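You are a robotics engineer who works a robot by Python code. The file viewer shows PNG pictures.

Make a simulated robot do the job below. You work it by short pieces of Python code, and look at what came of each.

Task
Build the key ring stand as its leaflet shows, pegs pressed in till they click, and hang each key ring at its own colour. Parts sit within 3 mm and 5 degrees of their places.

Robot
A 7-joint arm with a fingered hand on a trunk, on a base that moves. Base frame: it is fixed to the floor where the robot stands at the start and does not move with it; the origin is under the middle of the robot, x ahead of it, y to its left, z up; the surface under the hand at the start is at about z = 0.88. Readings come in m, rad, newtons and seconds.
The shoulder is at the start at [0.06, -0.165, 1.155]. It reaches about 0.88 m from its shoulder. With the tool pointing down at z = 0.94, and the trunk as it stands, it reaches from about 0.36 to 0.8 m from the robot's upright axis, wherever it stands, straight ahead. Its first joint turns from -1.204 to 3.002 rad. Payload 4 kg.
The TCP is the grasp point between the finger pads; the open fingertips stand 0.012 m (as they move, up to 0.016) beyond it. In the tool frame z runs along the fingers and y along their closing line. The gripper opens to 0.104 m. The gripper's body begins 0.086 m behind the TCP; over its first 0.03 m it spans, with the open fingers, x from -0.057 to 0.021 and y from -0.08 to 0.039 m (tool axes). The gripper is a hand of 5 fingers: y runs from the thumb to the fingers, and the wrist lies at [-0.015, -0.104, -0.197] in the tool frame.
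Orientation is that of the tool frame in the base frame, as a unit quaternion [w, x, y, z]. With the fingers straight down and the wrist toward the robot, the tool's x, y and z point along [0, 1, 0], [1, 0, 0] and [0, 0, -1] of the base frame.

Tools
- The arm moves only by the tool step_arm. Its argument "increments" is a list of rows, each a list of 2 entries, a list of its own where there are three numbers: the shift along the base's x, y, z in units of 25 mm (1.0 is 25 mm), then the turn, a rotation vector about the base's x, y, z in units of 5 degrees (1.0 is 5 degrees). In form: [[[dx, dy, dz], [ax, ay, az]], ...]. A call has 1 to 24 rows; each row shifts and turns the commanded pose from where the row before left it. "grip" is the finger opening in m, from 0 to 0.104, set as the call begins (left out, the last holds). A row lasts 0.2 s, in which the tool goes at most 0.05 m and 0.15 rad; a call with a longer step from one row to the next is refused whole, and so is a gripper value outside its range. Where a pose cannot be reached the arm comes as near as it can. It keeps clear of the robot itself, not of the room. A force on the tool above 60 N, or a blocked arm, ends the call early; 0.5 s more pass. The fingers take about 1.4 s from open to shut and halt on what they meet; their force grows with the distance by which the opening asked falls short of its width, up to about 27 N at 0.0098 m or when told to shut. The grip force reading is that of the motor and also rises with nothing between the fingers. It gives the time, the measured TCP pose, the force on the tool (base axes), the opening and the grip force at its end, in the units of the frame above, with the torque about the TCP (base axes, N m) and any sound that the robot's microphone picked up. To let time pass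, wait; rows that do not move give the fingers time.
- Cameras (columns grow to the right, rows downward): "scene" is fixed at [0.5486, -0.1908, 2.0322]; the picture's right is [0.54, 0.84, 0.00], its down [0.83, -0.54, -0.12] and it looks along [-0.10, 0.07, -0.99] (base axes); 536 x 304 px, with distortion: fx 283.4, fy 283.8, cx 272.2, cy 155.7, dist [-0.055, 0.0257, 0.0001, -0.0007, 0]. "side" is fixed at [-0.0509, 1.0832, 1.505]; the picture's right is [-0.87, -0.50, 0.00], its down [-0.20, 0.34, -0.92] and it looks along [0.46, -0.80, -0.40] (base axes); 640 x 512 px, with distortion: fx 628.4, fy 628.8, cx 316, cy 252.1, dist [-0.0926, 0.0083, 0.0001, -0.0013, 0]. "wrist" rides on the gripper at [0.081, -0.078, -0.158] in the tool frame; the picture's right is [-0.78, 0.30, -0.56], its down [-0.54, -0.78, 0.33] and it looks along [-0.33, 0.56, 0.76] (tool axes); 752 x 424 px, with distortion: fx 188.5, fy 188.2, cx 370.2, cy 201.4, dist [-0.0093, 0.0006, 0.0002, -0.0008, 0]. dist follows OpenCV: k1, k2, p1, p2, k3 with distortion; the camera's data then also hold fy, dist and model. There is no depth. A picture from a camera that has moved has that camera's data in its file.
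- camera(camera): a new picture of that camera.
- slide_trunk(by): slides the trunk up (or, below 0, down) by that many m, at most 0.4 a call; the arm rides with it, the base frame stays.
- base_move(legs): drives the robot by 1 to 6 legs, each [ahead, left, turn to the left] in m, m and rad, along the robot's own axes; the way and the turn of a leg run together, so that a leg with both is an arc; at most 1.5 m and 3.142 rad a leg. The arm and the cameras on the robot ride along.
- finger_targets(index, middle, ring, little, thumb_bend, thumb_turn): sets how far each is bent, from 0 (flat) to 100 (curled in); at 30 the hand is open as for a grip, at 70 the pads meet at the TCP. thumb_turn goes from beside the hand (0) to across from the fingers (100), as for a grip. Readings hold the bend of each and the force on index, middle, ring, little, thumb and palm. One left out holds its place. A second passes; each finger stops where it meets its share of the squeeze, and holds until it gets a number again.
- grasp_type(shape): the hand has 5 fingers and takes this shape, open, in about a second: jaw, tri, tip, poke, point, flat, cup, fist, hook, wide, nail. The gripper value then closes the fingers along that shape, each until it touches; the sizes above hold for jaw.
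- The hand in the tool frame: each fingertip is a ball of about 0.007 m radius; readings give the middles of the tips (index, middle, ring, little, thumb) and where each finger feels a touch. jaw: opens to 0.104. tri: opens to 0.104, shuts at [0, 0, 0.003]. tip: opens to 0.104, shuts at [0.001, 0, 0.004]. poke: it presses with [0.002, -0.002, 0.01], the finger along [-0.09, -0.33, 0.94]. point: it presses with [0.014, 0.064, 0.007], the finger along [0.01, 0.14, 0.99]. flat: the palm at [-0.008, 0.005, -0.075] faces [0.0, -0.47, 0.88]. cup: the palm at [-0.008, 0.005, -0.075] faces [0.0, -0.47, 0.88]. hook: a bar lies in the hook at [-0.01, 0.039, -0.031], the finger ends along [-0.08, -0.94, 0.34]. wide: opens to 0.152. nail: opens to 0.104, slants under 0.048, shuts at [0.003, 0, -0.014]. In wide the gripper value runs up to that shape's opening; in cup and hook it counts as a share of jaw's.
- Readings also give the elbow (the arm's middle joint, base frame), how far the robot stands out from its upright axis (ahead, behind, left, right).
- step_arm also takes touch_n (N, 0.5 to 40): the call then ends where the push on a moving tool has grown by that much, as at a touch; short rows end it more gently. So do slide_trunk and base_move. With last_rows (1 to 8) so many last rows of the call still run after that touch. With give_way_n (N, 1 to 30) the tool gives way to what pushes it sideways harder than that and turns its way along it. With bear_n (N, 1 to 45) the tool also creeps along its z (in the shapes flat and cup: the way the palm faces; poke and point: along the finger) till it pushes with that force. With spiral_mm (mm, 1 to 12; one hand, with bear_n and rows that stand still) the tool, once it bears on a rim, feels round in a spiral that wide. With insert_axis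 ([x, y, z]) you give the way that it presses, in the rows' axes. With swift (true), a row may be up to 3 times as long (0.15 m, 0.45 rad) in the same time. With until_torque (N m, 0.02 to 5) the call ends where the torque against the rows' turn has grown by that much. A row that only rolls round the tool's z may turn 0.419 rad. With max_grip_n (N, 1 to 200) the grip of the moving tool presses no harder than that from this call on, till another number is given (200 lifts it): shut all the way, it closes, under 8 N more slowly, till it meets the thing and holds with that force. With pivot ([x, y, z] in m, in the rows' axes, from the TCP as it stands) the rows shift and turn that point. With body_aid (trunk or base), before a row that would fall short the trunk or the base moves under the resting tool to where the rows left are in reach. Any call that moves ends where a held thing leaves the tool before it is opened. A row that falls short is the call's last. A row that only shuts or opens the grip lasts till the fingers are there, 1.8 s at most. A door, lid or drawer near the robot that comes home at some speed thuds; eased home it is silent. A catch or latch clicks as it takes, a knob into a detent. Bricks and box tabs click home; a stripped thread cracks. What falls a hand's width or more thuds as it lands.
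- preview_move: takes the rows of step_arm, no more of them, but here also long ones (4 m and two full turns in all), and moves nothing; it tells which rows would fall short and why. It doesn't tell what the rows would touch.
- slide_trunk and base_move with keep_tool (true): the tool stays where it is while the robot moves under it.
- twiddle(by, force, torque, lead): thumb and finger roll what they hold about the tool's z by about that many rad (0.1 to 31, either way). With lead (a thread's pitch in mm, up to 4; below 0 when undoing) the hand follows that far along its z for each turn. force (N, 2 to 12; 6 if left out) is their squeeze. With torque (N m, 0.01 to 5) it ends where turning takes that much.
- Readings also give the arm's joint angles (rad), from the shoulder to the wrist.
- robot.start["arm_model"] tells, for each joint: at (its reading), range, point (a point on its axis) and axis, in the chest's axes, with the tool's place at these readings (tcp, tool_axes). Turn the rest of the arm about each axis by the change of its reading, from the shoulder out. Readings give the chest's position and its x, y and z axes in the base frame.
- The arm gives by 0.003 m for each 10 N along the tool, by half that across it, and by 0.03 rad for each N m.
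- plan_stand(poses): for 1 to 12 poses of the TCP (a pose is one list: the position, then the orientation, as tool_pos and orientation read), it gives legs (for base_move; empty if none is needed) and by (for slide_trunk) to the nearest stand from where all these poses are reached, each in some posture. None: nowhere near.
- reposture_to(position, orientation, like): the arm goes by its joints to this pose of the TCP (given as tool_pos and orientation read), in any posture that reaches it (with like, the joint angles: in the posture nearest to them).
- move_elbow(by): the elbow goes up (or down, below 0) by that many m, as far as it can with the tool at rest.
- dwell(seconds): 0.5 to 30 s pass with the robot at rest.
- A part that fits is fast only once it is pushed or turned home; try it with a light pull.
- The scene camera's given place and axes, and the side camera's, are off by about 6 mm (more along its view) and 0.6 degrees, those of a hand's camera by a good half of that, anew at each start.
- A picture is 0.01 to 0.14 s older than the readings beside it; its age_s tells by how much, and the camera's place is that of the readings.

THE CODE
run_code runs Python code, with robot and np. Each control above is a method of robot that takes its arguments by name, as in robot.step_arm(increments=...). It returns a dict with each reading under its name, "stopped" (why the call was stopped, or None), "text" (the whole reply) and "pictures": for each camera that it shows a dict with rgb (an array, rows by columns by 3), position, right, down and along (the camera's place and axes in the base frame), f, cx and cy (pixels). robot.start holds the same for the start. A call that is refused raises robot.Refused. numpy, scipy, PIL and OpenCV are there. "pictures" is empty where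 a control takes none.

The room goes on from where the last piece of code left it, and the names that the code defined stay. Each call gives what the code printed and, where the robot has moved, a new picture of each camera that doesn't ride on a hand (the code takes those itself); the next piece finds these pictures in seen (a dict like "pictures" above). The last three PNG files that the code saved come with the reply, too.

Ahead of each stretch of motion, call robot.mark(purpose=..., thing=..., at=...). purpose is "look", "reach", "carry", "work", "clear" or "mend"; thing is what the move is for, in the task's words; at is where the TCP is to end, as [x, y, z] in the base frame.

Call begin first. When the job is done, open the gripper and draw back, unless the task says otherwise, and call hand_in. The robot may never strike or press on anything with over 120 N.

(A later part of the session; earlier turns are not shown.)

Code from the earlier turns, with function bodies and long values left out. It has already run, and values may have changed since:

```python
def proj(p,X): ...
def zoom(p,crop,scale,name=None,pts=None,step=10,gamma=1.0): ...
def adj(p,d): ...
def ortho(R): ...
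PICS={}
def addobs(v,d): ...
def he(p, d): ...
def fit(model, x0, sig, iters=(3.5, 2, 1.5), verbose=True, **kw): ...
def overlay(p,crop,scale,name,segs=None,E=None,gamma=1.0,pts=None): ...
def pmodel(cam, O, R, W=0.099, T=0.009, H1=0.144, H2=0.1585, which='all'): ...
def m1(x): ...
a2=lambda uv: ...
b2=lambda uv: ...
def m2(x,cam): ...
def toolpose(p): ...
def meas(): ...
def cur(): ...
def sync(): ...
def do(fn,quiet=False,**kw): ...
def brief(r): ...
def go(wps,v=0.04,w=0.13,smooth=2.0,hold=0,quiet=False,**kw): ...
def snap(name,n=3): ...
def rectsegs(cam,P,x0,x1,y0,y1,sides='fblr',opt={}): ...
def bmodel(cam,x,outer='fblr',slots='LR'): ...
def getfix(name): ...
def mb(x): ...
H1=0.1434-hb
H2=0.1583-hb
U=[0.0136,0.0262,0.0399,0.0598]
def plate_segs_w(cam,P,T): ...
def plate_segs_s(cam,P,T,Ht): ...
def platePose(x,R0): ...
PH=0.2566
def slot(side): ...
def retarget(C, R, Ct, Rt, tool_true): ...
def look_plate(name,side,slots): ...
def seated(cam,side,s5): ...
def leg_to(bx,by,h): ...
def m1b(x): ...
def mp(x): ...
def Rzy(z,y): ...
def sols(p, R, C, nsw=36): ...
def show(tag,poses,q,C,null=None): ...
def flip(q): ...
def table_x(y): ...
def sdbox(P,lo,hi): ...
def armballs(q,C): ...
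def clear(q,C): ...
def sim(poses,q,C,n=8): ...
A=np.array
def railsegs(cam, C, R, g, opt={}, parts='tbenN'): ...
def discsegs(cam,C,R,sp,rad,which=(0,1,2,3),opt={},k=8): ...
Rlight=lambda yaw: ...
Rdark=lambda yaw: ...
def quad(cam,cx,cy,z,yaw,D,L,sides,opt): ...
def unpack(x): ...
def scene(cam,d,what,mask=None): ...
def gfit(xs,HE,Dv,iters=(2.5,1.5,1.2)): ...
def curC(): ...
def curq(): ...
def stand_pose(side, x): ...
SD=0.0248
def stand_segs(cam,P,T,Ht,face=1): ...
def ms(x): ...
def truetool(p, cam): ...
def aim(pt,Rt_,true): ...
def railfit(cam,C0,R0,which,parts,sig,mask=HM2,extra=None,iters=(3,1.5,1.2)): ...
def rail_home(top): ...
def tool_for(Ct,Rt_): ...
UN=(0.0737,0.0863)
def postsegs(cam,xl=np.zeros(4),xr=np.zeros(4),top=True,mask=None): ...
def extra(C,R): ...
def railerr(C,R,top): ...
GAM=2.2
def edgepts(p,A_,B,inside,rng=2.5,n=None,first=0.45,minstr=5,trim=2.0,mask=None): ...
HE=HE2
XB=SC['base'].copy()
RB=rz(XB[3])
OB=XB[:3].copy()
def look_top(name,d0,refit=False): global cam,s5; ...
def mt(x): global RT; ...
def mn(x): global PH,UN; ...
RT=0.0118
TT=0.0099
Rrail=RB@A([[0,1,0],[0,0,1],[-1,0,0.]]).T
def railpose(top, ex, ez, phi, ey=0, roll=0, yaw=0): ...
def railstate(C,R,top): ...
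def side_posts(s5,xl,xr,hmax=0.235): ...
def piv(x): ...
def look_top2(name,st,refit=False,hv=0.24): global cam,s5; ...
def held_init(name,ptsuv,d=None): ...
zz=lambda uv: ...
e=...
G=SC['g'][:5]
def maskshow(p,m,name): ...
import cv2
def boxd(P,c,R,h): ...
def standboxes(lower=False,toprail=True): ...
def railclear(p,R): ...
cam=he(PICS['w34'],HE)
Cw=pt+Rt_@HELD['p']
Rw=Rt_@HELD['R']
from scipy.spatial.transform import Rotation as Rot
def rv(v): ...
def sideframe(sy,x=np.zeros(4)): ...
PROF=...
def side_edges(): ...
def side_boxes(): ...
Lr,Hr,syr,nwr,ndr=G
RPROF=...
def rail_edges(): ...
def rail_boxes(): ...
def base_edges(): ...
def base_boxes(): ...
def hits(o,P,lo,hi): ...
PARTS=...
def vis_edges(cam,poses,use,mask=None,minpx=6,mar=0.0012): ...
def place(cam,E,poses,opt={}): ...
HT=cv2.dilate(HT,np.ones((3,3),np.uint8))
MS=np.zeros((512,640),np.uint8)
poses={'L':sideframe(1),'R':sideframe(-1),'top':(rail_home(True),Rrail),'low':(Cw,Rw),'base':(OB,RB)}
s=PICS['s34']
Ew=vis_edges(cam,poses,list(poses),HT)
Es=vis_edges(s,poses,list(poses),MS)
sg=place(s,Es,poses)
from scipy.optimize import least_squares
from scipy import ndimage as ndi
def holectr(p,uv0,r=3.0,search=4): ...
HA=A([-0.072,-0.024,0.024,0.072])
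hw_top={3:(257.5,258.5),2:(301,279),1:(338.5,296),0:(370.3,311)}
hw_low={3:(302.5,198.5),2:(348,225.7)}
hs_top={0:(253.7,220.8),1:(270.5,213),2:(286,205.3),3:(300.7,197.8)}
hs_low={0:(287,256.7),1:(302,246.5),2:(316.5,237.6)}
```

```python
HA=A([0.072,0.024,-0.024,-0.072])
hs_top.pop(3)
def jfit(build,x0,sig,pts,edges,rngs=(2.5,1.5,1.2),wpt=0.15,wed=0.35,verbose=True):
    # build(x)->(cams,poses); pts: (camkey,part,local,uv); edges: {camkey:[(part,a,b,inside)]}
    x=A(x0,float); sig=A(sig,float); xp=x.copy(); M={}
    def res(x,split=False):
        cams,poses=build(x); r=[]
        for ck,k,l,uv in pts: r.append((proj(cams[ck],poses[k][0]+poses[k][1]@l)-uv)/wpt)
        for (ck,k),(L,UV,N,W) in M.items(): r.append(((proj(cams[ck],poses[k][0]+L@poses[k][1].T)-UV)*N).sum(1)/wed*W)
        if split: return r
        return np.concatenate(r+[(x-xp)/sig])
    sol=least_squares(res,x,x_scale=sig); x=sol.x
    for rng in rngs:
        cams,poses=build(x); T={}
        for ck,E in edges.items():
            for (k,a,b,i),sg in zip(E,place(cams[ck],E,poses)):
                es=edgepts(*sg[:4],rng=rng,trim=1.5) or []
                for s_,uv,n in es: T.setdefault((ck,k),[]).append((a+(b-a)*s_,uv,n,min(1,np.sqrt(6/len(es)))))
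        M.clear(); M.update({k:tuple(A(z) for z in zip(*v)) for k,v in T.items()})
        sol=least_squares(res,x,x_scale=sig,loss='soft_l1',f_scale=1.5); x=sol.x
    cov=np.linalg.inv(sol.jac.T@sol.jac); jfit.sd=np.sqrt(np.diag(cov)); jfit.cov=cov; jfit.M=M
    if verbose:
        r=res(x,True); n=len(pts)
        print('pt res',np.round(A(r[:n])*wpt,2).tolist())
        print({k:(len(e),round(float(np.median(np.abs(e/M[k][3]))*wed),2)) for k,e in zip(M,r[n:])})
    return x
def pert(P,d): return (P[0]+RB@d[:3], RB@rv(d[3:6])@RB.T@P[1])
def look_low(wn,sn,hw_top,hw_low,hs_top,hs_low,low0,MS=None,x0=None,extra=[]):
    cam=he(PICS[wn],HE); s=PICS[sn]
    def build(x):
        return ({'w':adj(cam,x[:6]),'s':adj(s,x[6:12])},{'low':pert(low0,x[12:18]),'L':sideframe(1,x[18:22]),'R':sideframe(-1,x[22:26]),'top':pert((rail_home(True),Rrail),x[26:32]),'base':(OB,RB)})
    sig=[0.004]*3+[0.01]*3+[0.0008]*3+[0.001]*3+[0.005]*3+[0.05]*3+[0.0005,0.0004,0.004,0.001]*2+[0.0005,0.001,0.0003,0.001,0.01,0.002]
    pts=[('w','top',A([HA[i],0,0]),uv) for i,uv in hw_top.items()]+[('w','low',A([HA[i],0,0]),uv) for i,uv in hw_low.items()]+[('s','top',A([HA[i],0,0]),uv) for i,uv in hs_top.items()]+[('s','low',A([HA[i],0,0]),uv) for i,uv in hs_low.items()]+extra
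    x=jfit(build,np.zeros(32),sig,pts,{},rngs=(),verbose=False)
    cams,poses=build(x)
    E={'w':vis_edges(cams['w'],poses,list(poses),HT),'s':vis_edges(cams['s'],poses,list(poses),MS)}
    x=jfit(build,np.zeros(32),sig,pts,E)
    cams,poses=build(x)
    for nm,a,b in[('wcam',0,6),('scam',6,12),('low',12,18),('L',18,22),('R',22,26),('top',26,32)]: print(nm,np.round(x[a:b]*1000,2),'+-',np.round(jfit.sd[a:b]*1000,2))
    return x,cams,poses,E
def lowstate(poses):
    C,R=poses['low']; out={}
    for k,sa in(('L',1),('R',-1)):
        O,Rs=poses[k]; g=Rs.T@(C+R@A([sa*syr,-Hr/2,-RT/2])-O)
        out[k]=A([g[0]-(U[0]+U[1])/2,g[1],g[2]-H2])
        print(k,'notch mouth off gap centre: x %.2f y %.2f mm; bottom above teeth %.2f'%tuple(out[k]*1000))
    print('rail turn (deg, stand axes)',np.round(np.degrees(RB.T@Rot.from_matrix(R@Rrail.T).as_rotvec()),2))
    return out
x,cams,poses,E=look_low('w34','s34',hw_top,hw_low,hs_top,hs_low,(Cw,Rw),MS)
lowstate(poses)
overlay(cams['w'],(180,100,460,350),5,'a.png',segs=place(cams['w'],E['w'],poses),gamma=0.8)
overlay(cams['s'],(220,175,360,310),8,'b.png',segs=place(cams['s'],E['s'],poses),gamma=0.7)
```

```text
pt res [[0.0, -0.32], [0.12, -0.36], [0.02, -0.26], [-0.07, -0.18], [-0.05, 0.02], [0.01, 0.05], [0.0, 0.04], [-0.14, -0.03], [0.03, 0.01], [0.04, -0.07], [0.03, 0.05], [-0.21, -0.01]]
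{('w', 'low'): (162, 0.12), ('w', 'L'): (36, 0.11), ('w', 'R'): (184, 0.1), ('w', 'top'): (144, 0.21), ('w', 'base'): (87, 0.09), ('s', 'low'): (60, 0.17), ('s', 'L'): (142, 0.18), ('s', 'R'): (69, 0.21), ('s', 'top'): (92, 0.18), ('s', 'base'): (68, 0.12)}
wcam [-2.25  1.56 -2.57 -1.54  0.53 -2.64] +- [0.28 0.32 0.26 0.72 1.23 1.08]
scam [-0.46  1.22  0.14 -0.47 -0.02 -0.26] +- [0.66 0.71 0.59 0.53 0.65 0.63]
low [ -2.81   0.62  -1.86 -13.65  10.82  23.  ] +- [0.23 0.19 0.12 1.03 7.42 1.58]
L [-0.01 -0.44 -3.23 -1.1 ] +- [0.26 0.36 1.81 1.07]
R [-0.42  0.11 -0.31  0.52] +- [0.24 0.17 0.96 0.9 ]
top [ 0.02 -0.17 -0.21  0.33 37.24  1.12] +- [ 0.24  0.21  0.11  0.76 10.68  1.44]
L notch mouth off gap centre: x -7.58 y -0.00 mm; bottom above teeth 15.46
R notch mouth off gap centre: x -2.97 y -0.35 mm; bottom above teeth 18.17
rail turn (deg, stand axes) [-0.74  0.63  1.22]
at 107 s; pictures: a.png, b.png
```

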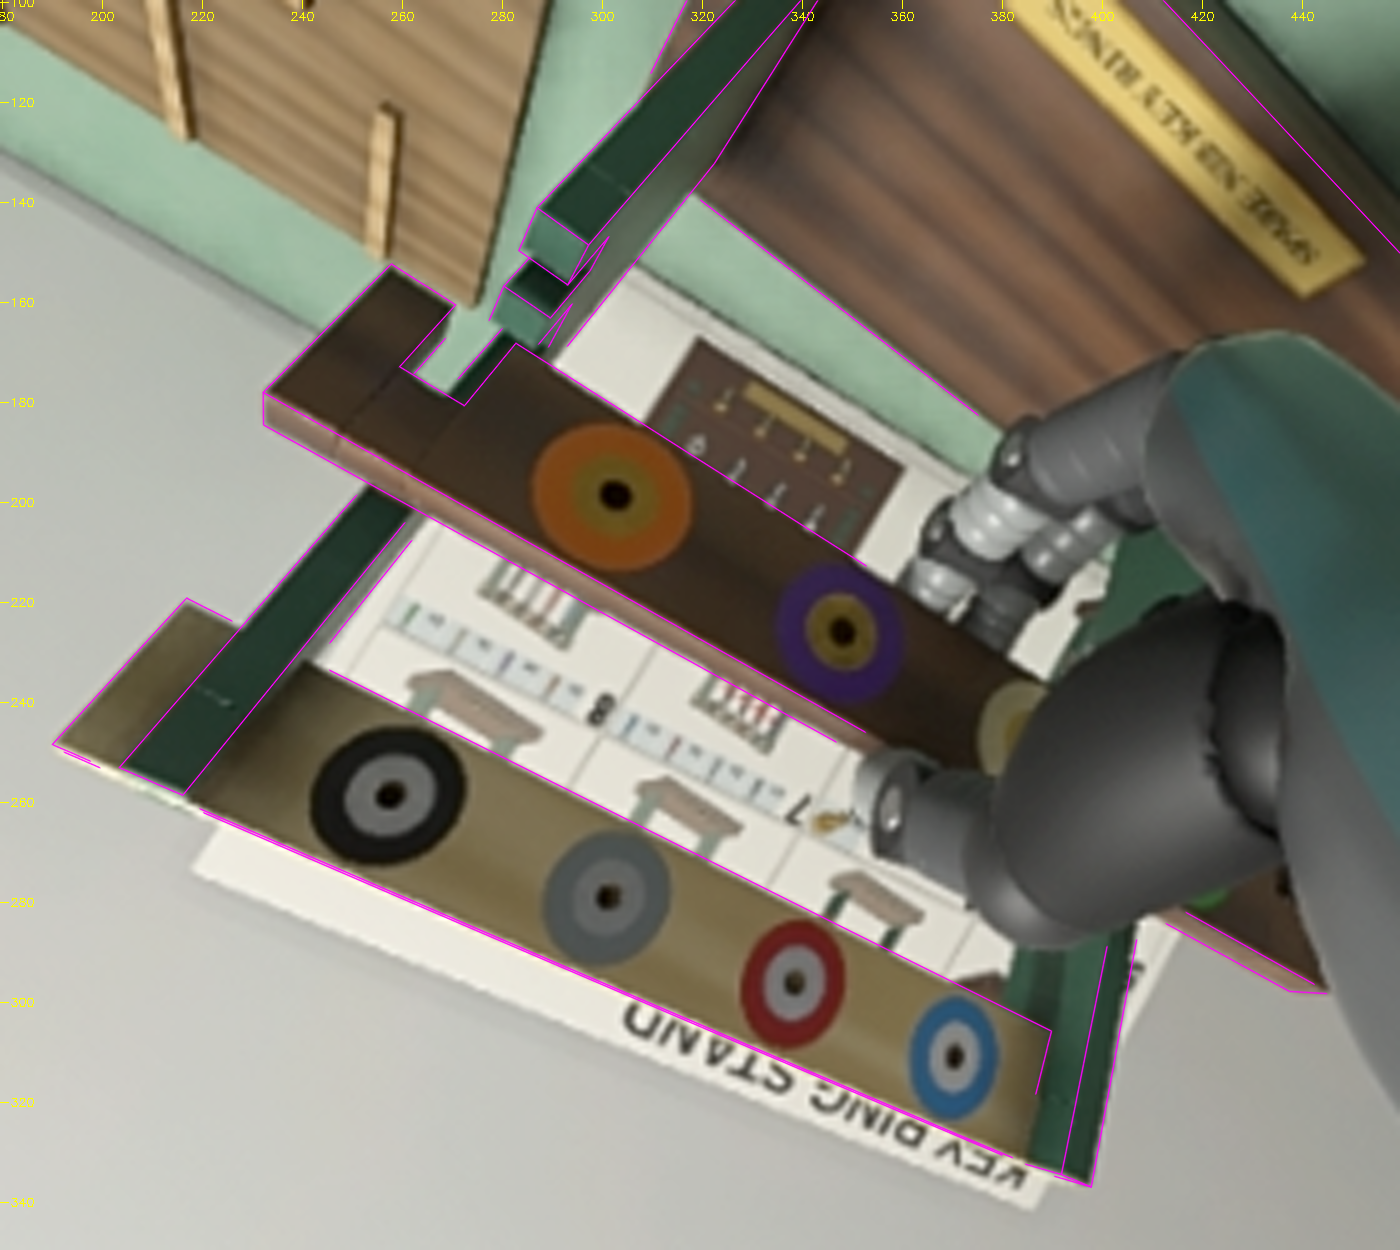

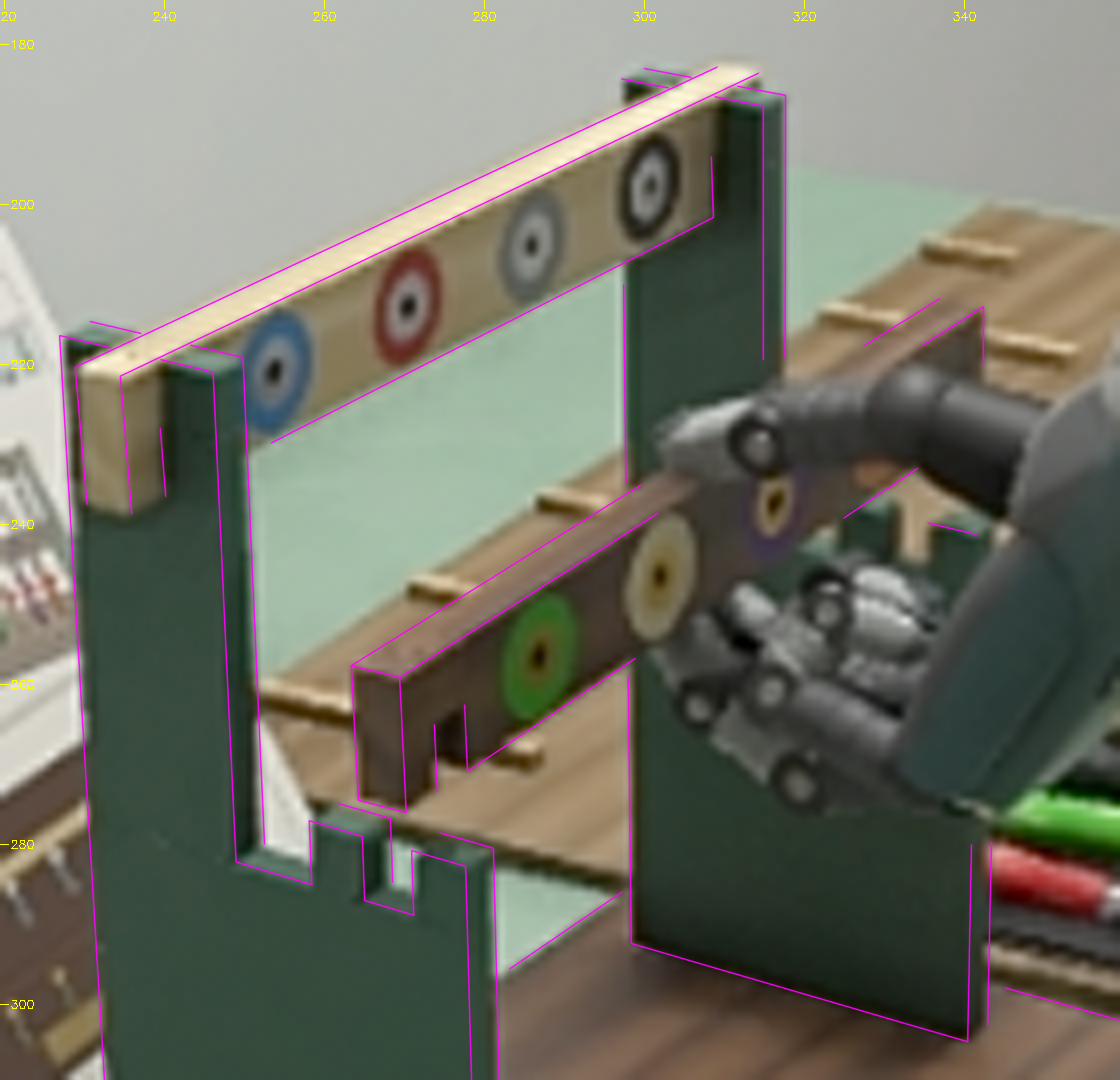

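```python
def retarget2(C,R,Ct,Rt,pt):
    dR=ortho(Rt@R.T); p0,R0=cur()
    return p0+(Ct+dR@(pt-C)-pt), ortho(dR@R0)
def low_target(poses,h,dx=0,dy=0):
    g=[poses[k][0]+poses[k][1]@A([(U[0]+U[1])/2,0,H2]) for k in 'LR']
    m=(g[0]+g[1])/2; a=(g[0]-g[1]); a[2]=0; a/=np.linalg.norm(a); v=A([0,0,1.]); n=np.cross(a,v)
    return m+n*RT/2+v*(Hr/2+h)+RB@A([dx,dy,0]), np.c_[a,v,n]
tt=truetool(PICS['w34'],cams['w']); print(tt, meas())
pt=tt[0] if isinstance(tt,tuple) else tt
Ct,Rt2=low_target(poses,0.0035)
print(Ct,Rt2)
pn,Rn=retarget2(*poses['low'],Ct,Rt2,pt)
print(pn-cur()[0])
go([(pn,Rn)],v=0.006,w=0.02,hold=1)
def relook(wn,sn,prevw,prevposes,prevcams):
    snap(wn); PICS[sn]=getfix('s')
    p1,R1=toolpose(PICS[prevw]); p2,R2=toolpose(PICS[wn]); C,R=prevposes['low']; dR=R2@R1.T
    t1=truetool(PICS[prevw],prevcams['w']); t1=t1[0] if isinstance(t1,tuple) else t1
    low0=(t1+(p2-p1)+dR@(C-t1),dR@R)
    cam=he(PICS[wn],HE); s=PICS[sn]; cw=adj(cam,relook.x[:6]); cs=adj(s,relook.x[6:12])
    P=lambda c,pose,i: proj(c,pose[0]+pose[1]@A([HA[i],0,0]))
    a={i:holectr(cam,P(cw,prevposes['top'],i),4,2) for i in range(4)}
    b={i:holectr(cam,P(cw,low0,i),4.5,2) for i in (2,3)}
    c={i:holectr(s,P(cs,prevposes['top'],i),2.3,1) for i in range(3)}
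    d={i:holectr(s,P(cs,low0,i),2.3,1) for i in range(2)}
    sh=proj(s,p2)-proj(s,toolpose(PICS['w34'])[0])
    ms=cv2.warpAffine(MS,np.float32([[1,0,sh[0]],[0,1,sh[1]]]),(640,512))
    x,cams,poses,E=look_low(wn,sn,a,b,c,d,low0,ms); relook.x=x
    st=lowstate(poses)
    return cams,poses,E,st
relook.x=x
cams,poses,E,st=relook('w35','s35','w34',poses,cams)
overlay(cams['w'],(220,130,330,220),12,'a.png',segs=place(cams['w'],E['w'],poses),gamma=0.7)
zoom(cams['w'],(220,130,330,220),12,'c.png',gamma=0.6)
overlay(cams['s'],(245,230,355,305),12,'b.png',segs=place(cams['s'],E['s'],poses),gamma=0.7)
```

```text
(array([0.4636, 0.204 , 1.0786]), array([[-0.0277, -0.0175,  0.9995],
       [-0.9996, -0.0101, -0.0279],
       [ 0.0106, -0.9998, -0.0172]])) (array([0.4657, 0.203 , 1.0813]), array([[-0.0251, -0.017 ,  0.9995],
       [-0.9996, -0.0086, -0.0252],
       [ 0.009 , -0.9998, -0.0167]]))
[0.4788 0.2044 1.0681] [[ 0.0405  0.      0.9992]
 [ 0.9992  0.     -0.0405]
 [ 0.      1.      0.    ]]
[ 0.0134 -0.0005 -0.0134]
Traceback (most recent call last):
  File "code79", line 14, in <module>
    go([(pn,Rn)],v=0.006,w=0.02,hold=1)
    ~~^^^^^^^^^^^^^^^^^^^^^^^^^^^^^^^^^
  File "code19", line 25, in go
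    ps=path(wps,v,w,smooth);rows=torows(ps)+[[[0,0,0],[0,0,0]]]*hold
  File "code11", line 24, in path
    d=max(np.linalg.norm(p-P[-1])/(v*f),Rot.from_matrix(R@Rs[-1].T).magnitude()/(w*f),1e-3)
                                        ~~~~~~~~~~~~~~~^^^^^^^^^^^^
ValueError: Non-positive determinant (left-handed or null coordinate frame) in rotation matrix 0: [[-0.9982  0.0591  0.0106]
 [ 0.0589  0.9982 -0.0133]
 [ 0.0114  0.0126  0.9999]].
at 107 s; pictures: none, as the robot has not moved
```

```python
def low_target(poses,h,dx=0,dy=0):
    g=[poses[k][0]+poses[k][1]@A([(U[0]+U[1])/2,0,H2]) for k in 'LR']
    m=(g[0]+g[1])/2; a=(g[0]-g[1]); a[2]=0; a/=np.linalg.norm(a); v=A([0,0,1.]); n=-np.cross(a,v)
    return m+n*RT/2+v*(Hr/2+h)+RB@A([dx,dy,0]), np.c_[a,v,n]
def relook(wn,sn,prevw,prevposes,prevcams):
    snap(wn); PICS[sn]=getfix('s')
    p1,R1=toolpose(PICS[prevw]); p2,R2=toolpose(PICS[wn]); C,R=prevposes['low']; dR=R2@R1.T
    t1=truetool(PICS[prevw],prevcams['w'])[0]
    low0=(t1+(p2-p1)+dR@(C-t1),dR@R)
    cam=he(PICS[wn],HE); s=PICS[sn]; cw=adj(cam,relook.x[:6]); cs=adj(s,relook.x[6:12])
    P=lambda c,pose,i: proj(c,pose[0]+pose[1]@A([HA[i],0,0]))
    a={i:holectr(cam,P(cw,prevposes['top'],i),4,2) for i in range(4)}
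    b={i:holectr(cam,P(cw,low0,i),4.5,2) for i in (2,3)}
    c={i:holectr(s,P(cs,prevposes['top'],i),2.3,1) for i in range(3)}
    d={i:holectr(s,P(cs,low0,i),2.3,1) for i in range(2)}
    sh=proj(s,p2)-proj(s,toolpose(PICS['w34'])[0])
    ms=cv2.warpAffine(MS,np.float32([[1,0,sh[0]],[0,1,sh[1]]]),(640,512))
    x,cams,poses,E=look_low(wn,sn,a,b,c,d,low0,ms); relook.x=x
    st=lowstate(poses)
    return cams,poses,E,st
relook.x=x
Ct,Rt2=low_target(poses,0.0035)
pn,Rn=retarget2(*poses['low'],Ct,Rt2,pt)
d=pn-cur()[0]; print(d,np.degrees(Rot.from_matrix(Rn@cur()[1].T).as_rotvec()))
assert np.abs(d-A([0.005,0,-0.0133])).max()<0.002
go([(pn,Rn)],v=0.006,w=0.02,hold=1)
cams,poses,E,st=relook('w35','s35','w34',poses,cams)
overlay(cams['w'],(220,130,330,220),12,'a.png',segs=place(cams['w'],E['w'],poses),gamma=0.7)
zoom(cams['w'],(220,130,330,220),12,'c.png',gamma=0.6)
overlay(cams['s'],(245,230,355,305),12,'b.png',segs=place(cams['s'],E['s'],poses),gamma=0.7)
```

```text
[ 0.0051 -0.0001 -0.0134] [ 0.7175 -0.6608 -1.2613]
t 108.3 | stopped None | tool_pos [0.4751, 0.203, 1.0645] | ft_force [-0.3, 0.2, 0.0] | moment [0.02, -0.04, -0.02] | width 0.0219 | grip_force 19.9 | finger forces [9.7, 9.4, 0.0, 0.1, 18.6, 0.0] | joint angles [1.745, -0.07, -1.662, 1.686, 0.84, -1.658, -1.347] | elbow [0.3107, -0.0904, 1.2078]
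    touch : [[0.0088, 0.0147, 0.0038], [-0.0079, 0.0142, 0.0031], None, None, [-0.0002, -0.0154, 0.0031]]
   err mm [-1.1  0.3  1.1] deg [-0.13  0.46  0.32]
pt res [[-0.01, 0.0], [-0.04, -0.08], [0.1, -0.12], [0.0, -0.28], [0.01, -0.02], [-0.07, -0.03], [0.02, 0.01], [-0.1, -0.06], [0.07, -0.0], [-0.22, -0.11], [-0.07, 0.01]]
{('w', 'low'): (160, 0.09), ('w', 'L'): (51, 0.09), ('w', 'R'): (196, 0.11), ('w', 'top'): (146, 0.08), ('w', 'base'): (87, 0.12), ('s', 'low'): (63, 0.16), ('s', 'L'): (136, 0.19), ('s', 'R'): (61, 0.16), ('s', 'top'): (92, 0.11), ('s', 'base'): (68, 0.11)}
wcam [-1.99 -0.09 -2.82 -0.58 -0.41 -1.04] +- [0.25 0.27 0.24 0.62 1.2  1.01]
scam [-0.45  1.6   0.49 -0.5   0.21 -0.3 ] +- [0.66 0.75 0.63 0.56 0.66 0.64]
low [ 0.13 -1.53 -0.02 -6.13 -0.11 -3.72] +- [0.23 0.17 0.12 1.04 7.43 1.65]
L [ 0.04 -0.39 -3.7  -1.32] +- [0.26 0.35 1.8  1.13]
R [-0.43 -0.   -1.83  0.59] +- [0.23 0.17 0.93 0.89]
top [-0.08  0.03  0.02  0.66 -5.33  1.08] +- [0.24 0.2  0.09 0.72 6.93 1.39]
L notch mouth off gap centre: x 1.09 y -0.76 mm; bottom above teeth 0.80
R notch mouth off gap centre: x 1.86 y -1.22 mm; bottom above teeth 2.81
rail turn (deg, stand axes) [-0.54  0.44  0.16]
at 108 s; pictures: scene, side, a.png, c.png, b.png
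```

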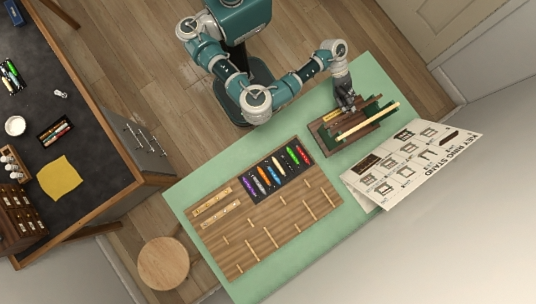

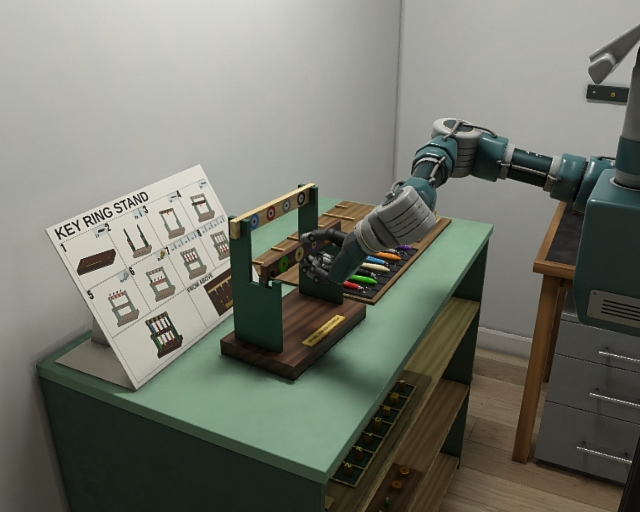

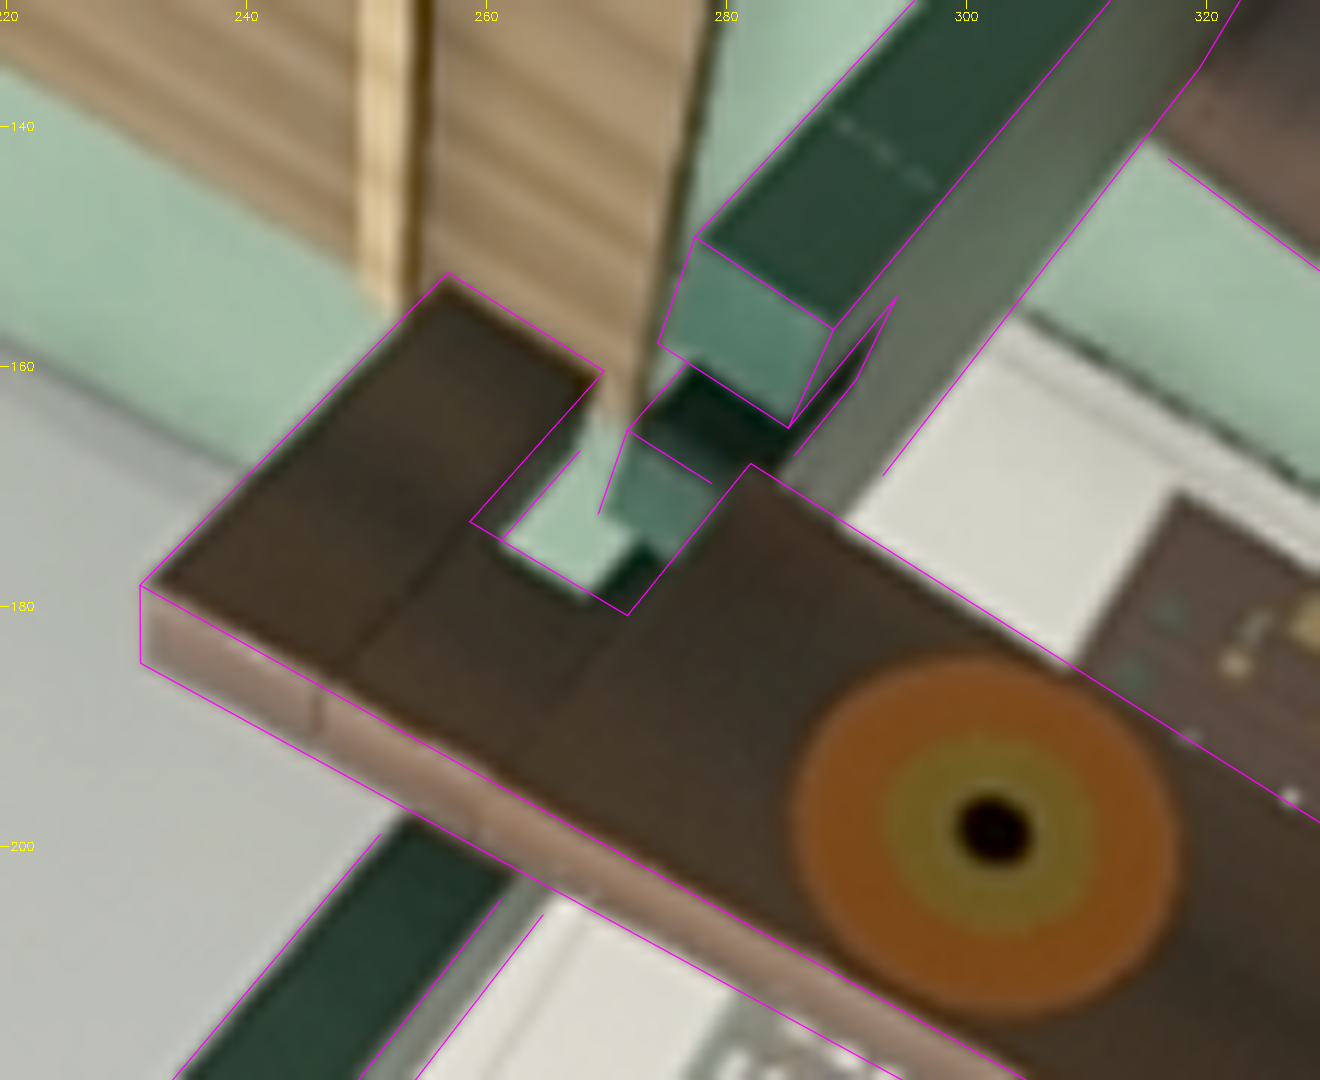

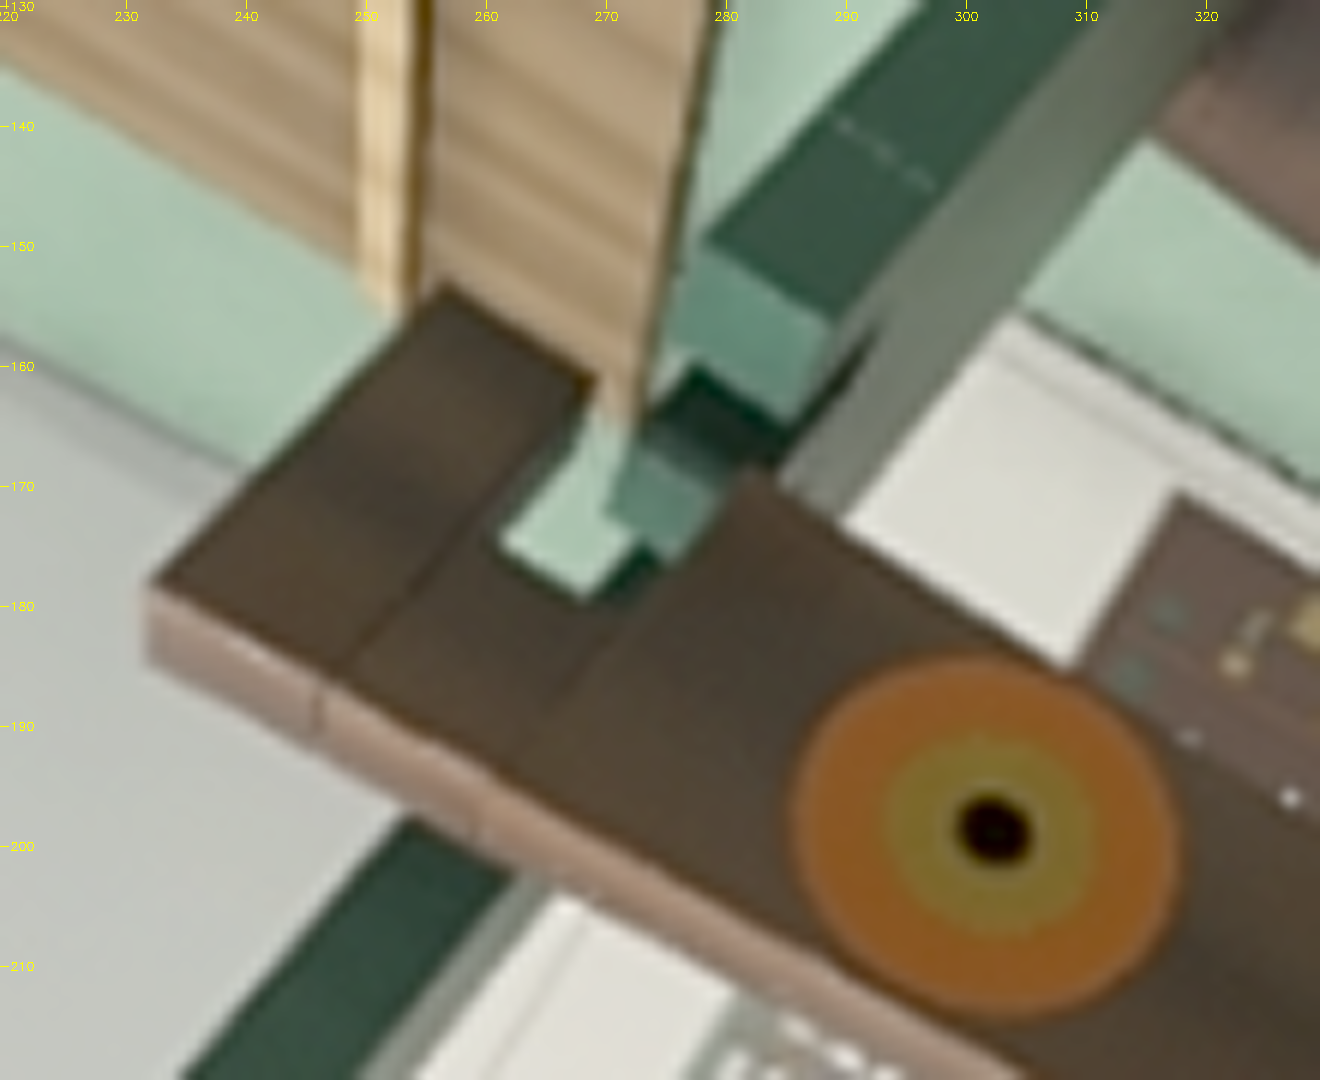

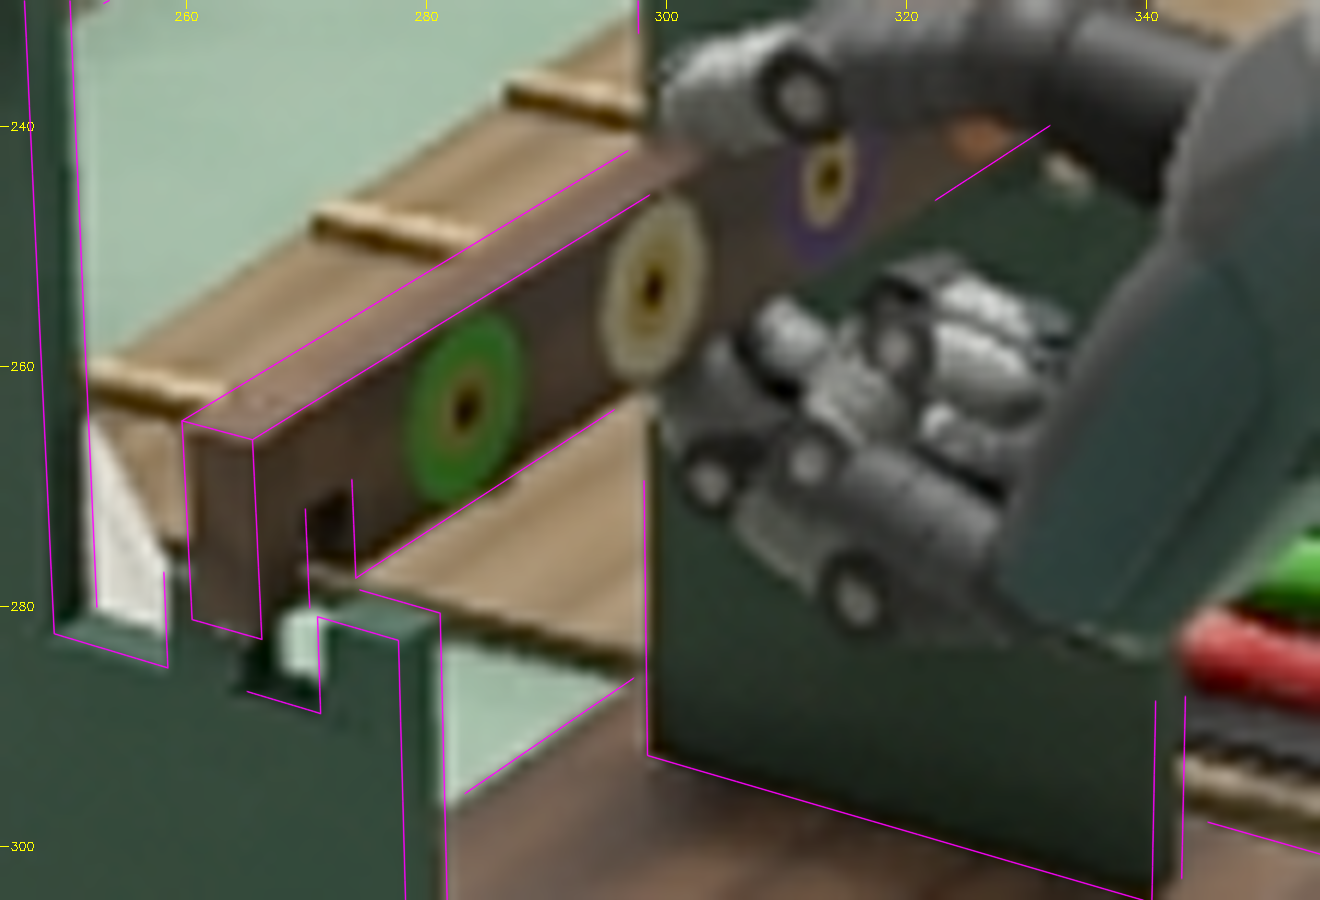

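```python
def lowmove(wn,h,v=0.003,touch=3,gain=1.0,dx=0,dy=0,first=0.25):
    pt=truetool(PICS[wn],cams['w'])[0]
    Ct,Rt2=low_target(poses,h,dx,dy)
    pn,Rn=retarget2(*poses['low'],Ct,Rt2,pt); p0,R0=cur(); d=pn-p0
    d[:2]*=gain
    print('move',np.round(d*1000,2),np.round(np.degrees(Rot.from_matrix(Rn@R0.T).as_rotvec()),2))
    assert np.abs(d[:2]).max()<0.004
    W=[(p0+A([d[0],d[1],d[2]*first]),Rn),(p0+d,Rn)] if first<1 else [(p0+d,Rn)]
    go(W,v=v,w=0.008,hold=1,touch_n=touch,smooth=1.0)
lowmove('w35',0.0008,v=0.0015,first=1)
cams,poses,E,st=relook('w36','s36','w35',poses,cams)
overlay(cams['w'],(220,130,330,220),12,'a.png',segs=place(cams['w'],E['w'],poses),gamma=0.7)
```

```text
move [-1.53  0.95 -1.05] [ 0.52 -0.46 -0.21]
t 109.6 | stopped None | tool_pos [0.4738, 0.2049, 1.0631] | ft_force [0.0, 1.2, -0.5] | moment [0.01, 0.0, -0.02] | width 0.0219 | grip_force 19.2 | finger forces [9.8, 9.5, 0.0, 0.0, 18.7, 0.0] | joint angles [1.698, -0.072, -1.623, 1.688, 0.785, -1.7, -1.361] | elbow [0.3099, -0.0885, 1.1878]
    touch : [[0.0081, 0.0141, 0.0038], [-0.0084, 0.0141, 0.0042], None, None, [-0.001, -0.0156, 0.0035]]
   err mm [ 0.6 -1.3  1.2] deg [ 0.01  0.11 -0.05]
pt res [[-0.02, -0.02], [-0.04, -0.08], [0.23, -0.34], [-0.01, -0.12], [0.04, -0.03], [-0.07, -0.03], [0.01, 0.02], [-0.1, -0.07], [0.08, -0.03], [-0.19, 0.02], [-0.21, -0.07]]
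{('w', 'low'): (160, 0.09), ('w', 'L'): (50, 0.13), ('w', 'R'): (199, 0.15), ('w', 'top'): (104, 0.07), ('w', 'base'): (87, 0.13), ('s', 'low'): (63, 0.17), ('s', 'L'): (136, 0.18), ('s', 'R'): (61, 0.16), ('s', 'top'): (92, 0.12), ('s', 'base'): (68, 0.11)}
wcam [-2.8   0.96 -2.51 -1.83  1.29  0.51] +- [0.25 0.28 0.24 0.63 1.2  1.02]
scam [-0.33  1.46  0.57 -0.41  0.29 -0.29] +- [0.64 0.74 0.64 0.56 0.67 0.63]
low [-1.09  1.16 -0.06 -1.44  4.98  1.67] +- [0.23 0.17 0.12 1.01 7.42 1.67]
L [ 0.05 -0.41 -3.87 -1.38] +- [0.27 0.35 1.81 1.15]
R [-0.33 -0.13 -2.64  0.43] +- [0.23 0.17 0.94 0.86]
top [-0.08  0.07  0.06  0.3  -7.59  1.26] +- [0.24 0.2  0.09 0.71 9.62 1.43]
L notch mouth off gap centre: x 1.19 y -0.13 mm; bottom above teeth 0.92
R notch mouth off gap centre: x 0.09 y -0.59 mm; bottom above teeth 0.69
rail turn (deg, stand axes) [ 0.07 -0.06 -0.33]
at 110 s; pictures: scene, side, a.png
```

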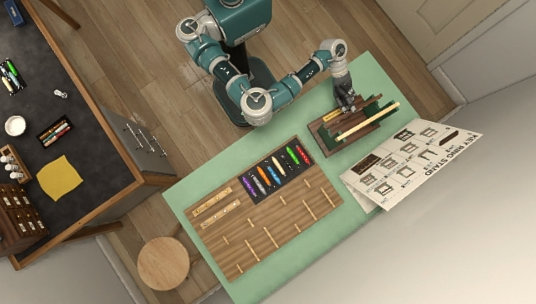

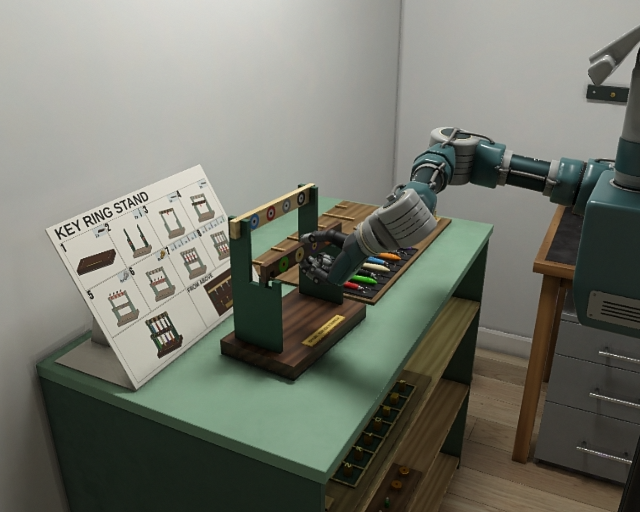

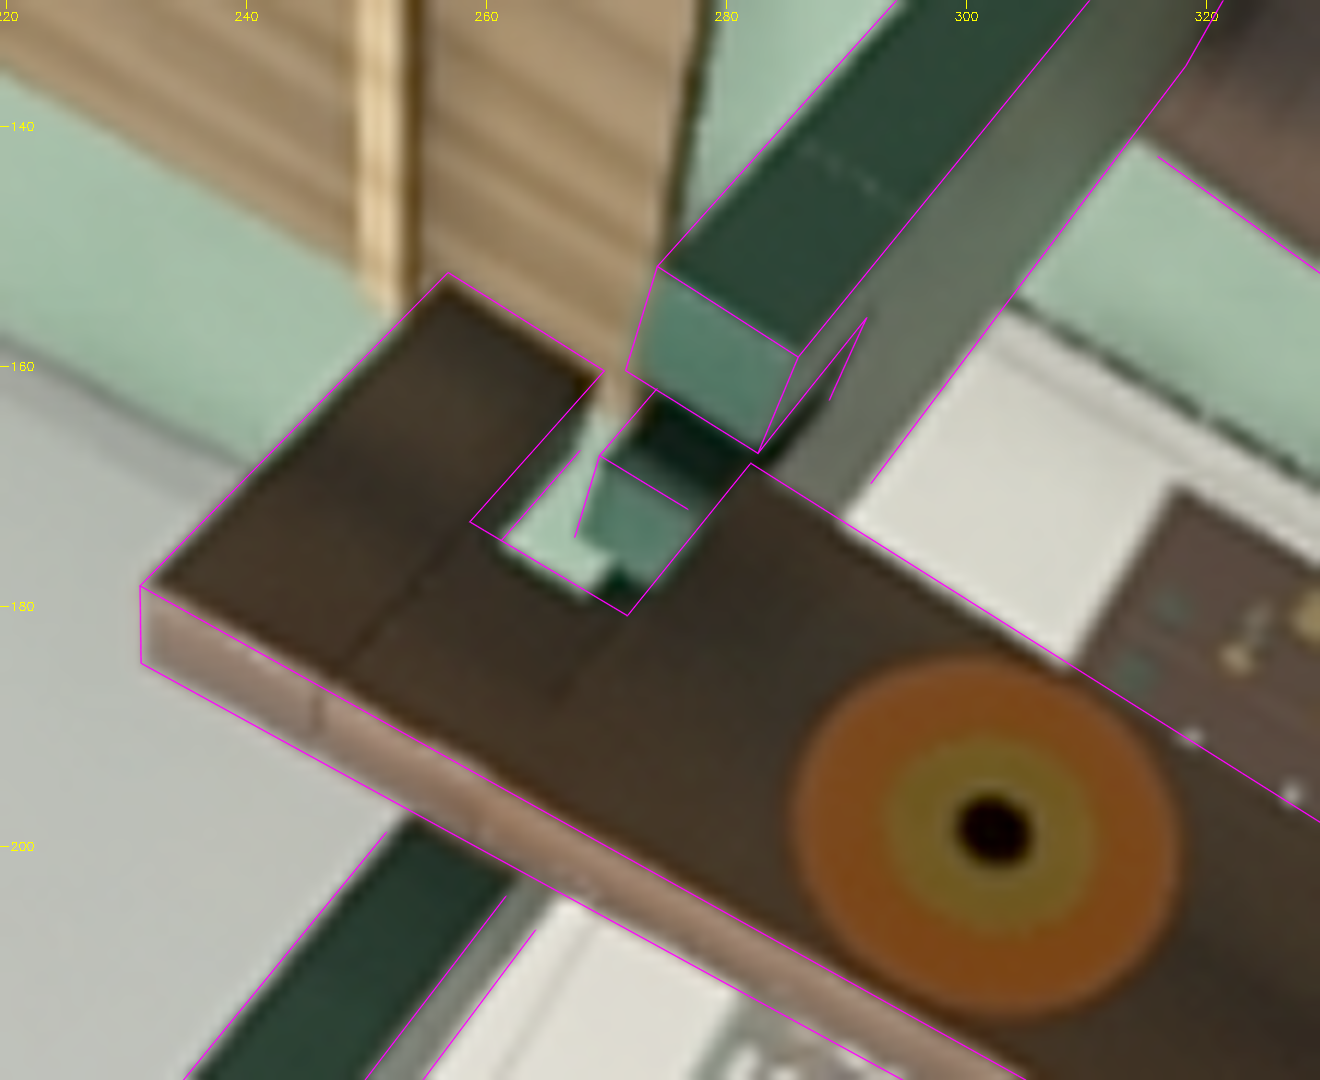

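```python
lowmove('w36',-0.010,v=0.002,first=0.08,touch=3.5)
cams,poses,E,st=relook('w37','s37','w36',poses,cams)
overlay(cams['w'],(220,130,330,220),12,'a.png',segs=place(cams['w'],E['w'],poses),gamma=0.7)
overlay(cams['s'],(245,230,355,305),12,'b.png',segs=place(cams['s'],E['s'],poses),gamma=0.7)
```

```text
move [ -0.61   0.38 -10.8 ] [-0.07  0.06  0.3 ]
t 111.5 | stopped None | tool_pos [0.4725, 0.205, 1.0507] | ft_force [-0.8, 0.2, -0.7] | moment [0.0, 0.03, -0.03] | width 0.0217 | grip_force 19.2 | finger forces [9.9, 8.5, 0.0, 0.0, 17.9, 0.0] | joint angles [1.682, -0.075, -1.641, 1.693, 0.768, -1.695, -1.346] | elbow [0.3102, -0.0902, 1.1859]
    touch : [[0.0077, 0.015, 0.0041], [-0.0083, 0.0137, 0.0046], None, None, [0.0006, -0.0154, 0.0029]]
   err mm [-0.1 -1.3 -0.5] deg [ 0.09  0.02 -0.29]
pt res [[0.04, -0.02], [0.05, 0.02], [0.1, -0.15], [0.01, -0.05], [1.37, -0.47], [-0.38, 0.32], [-0.04, -0.02], [-0.17, 0.1], [0.07, -0.02], [-0.14, -3.05], [1.34, 1.23]]
{('w', 'low'): (115, 0.47), ('w', 'L'): (64, 0.26), ('w', 'R'): (209, 0.16), ('w', 'top'): (109, 0.11), ('w', 'base'): (71, 0.12), ('s', 'low'): (28, 0.59), ('s', 'L'): (131, 0.18), ('s', 'R'): (58, 0.15), ('s', 'top'): (92, 0.12), ('s', 'base'): (69, 0.16)}
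wcam [ -1.52  -0.02  -5.97  -3.65 -19.95   4.87] +- [0.25 0.29 0.28 0.7  1.38 1.15]
scam [-0.36  1.63  1.31 -0.59  1.27  0.5 ] +- [0.68 0.82 0.82 0.65 0.83 0.67]
low [ -1.41  -0.7   -0.51  43.68 -31.74  51.24] +- [ 0.44  0.26  0.22  1.78 11.6   2.99]
L [ 0.55 -0.71 -8.69 -1.48] +- [0.3  0.42 2.16 1.25]
R [ 0.14  0.19 -5.43  0.18] +- [0.25 0.18 1.   0.86]
top [ 0.36  1.06  0.3   0.03 -3.13  2.19] +- [0.26 0.21 0.1  0.71 8.74 1.56]
L notch mouth off gap centre: x -7.18 y -0.14 mm; bottom above teeth -7.32
R notch mouth off gap centre: x 2.91 y -0.43 mm; bottom above teeth -16.64
rail turn (deg, stand axes) [ 2.59 -1.9   2.67]
at 112 s; pictures: scene, side, a.png, b.png
```

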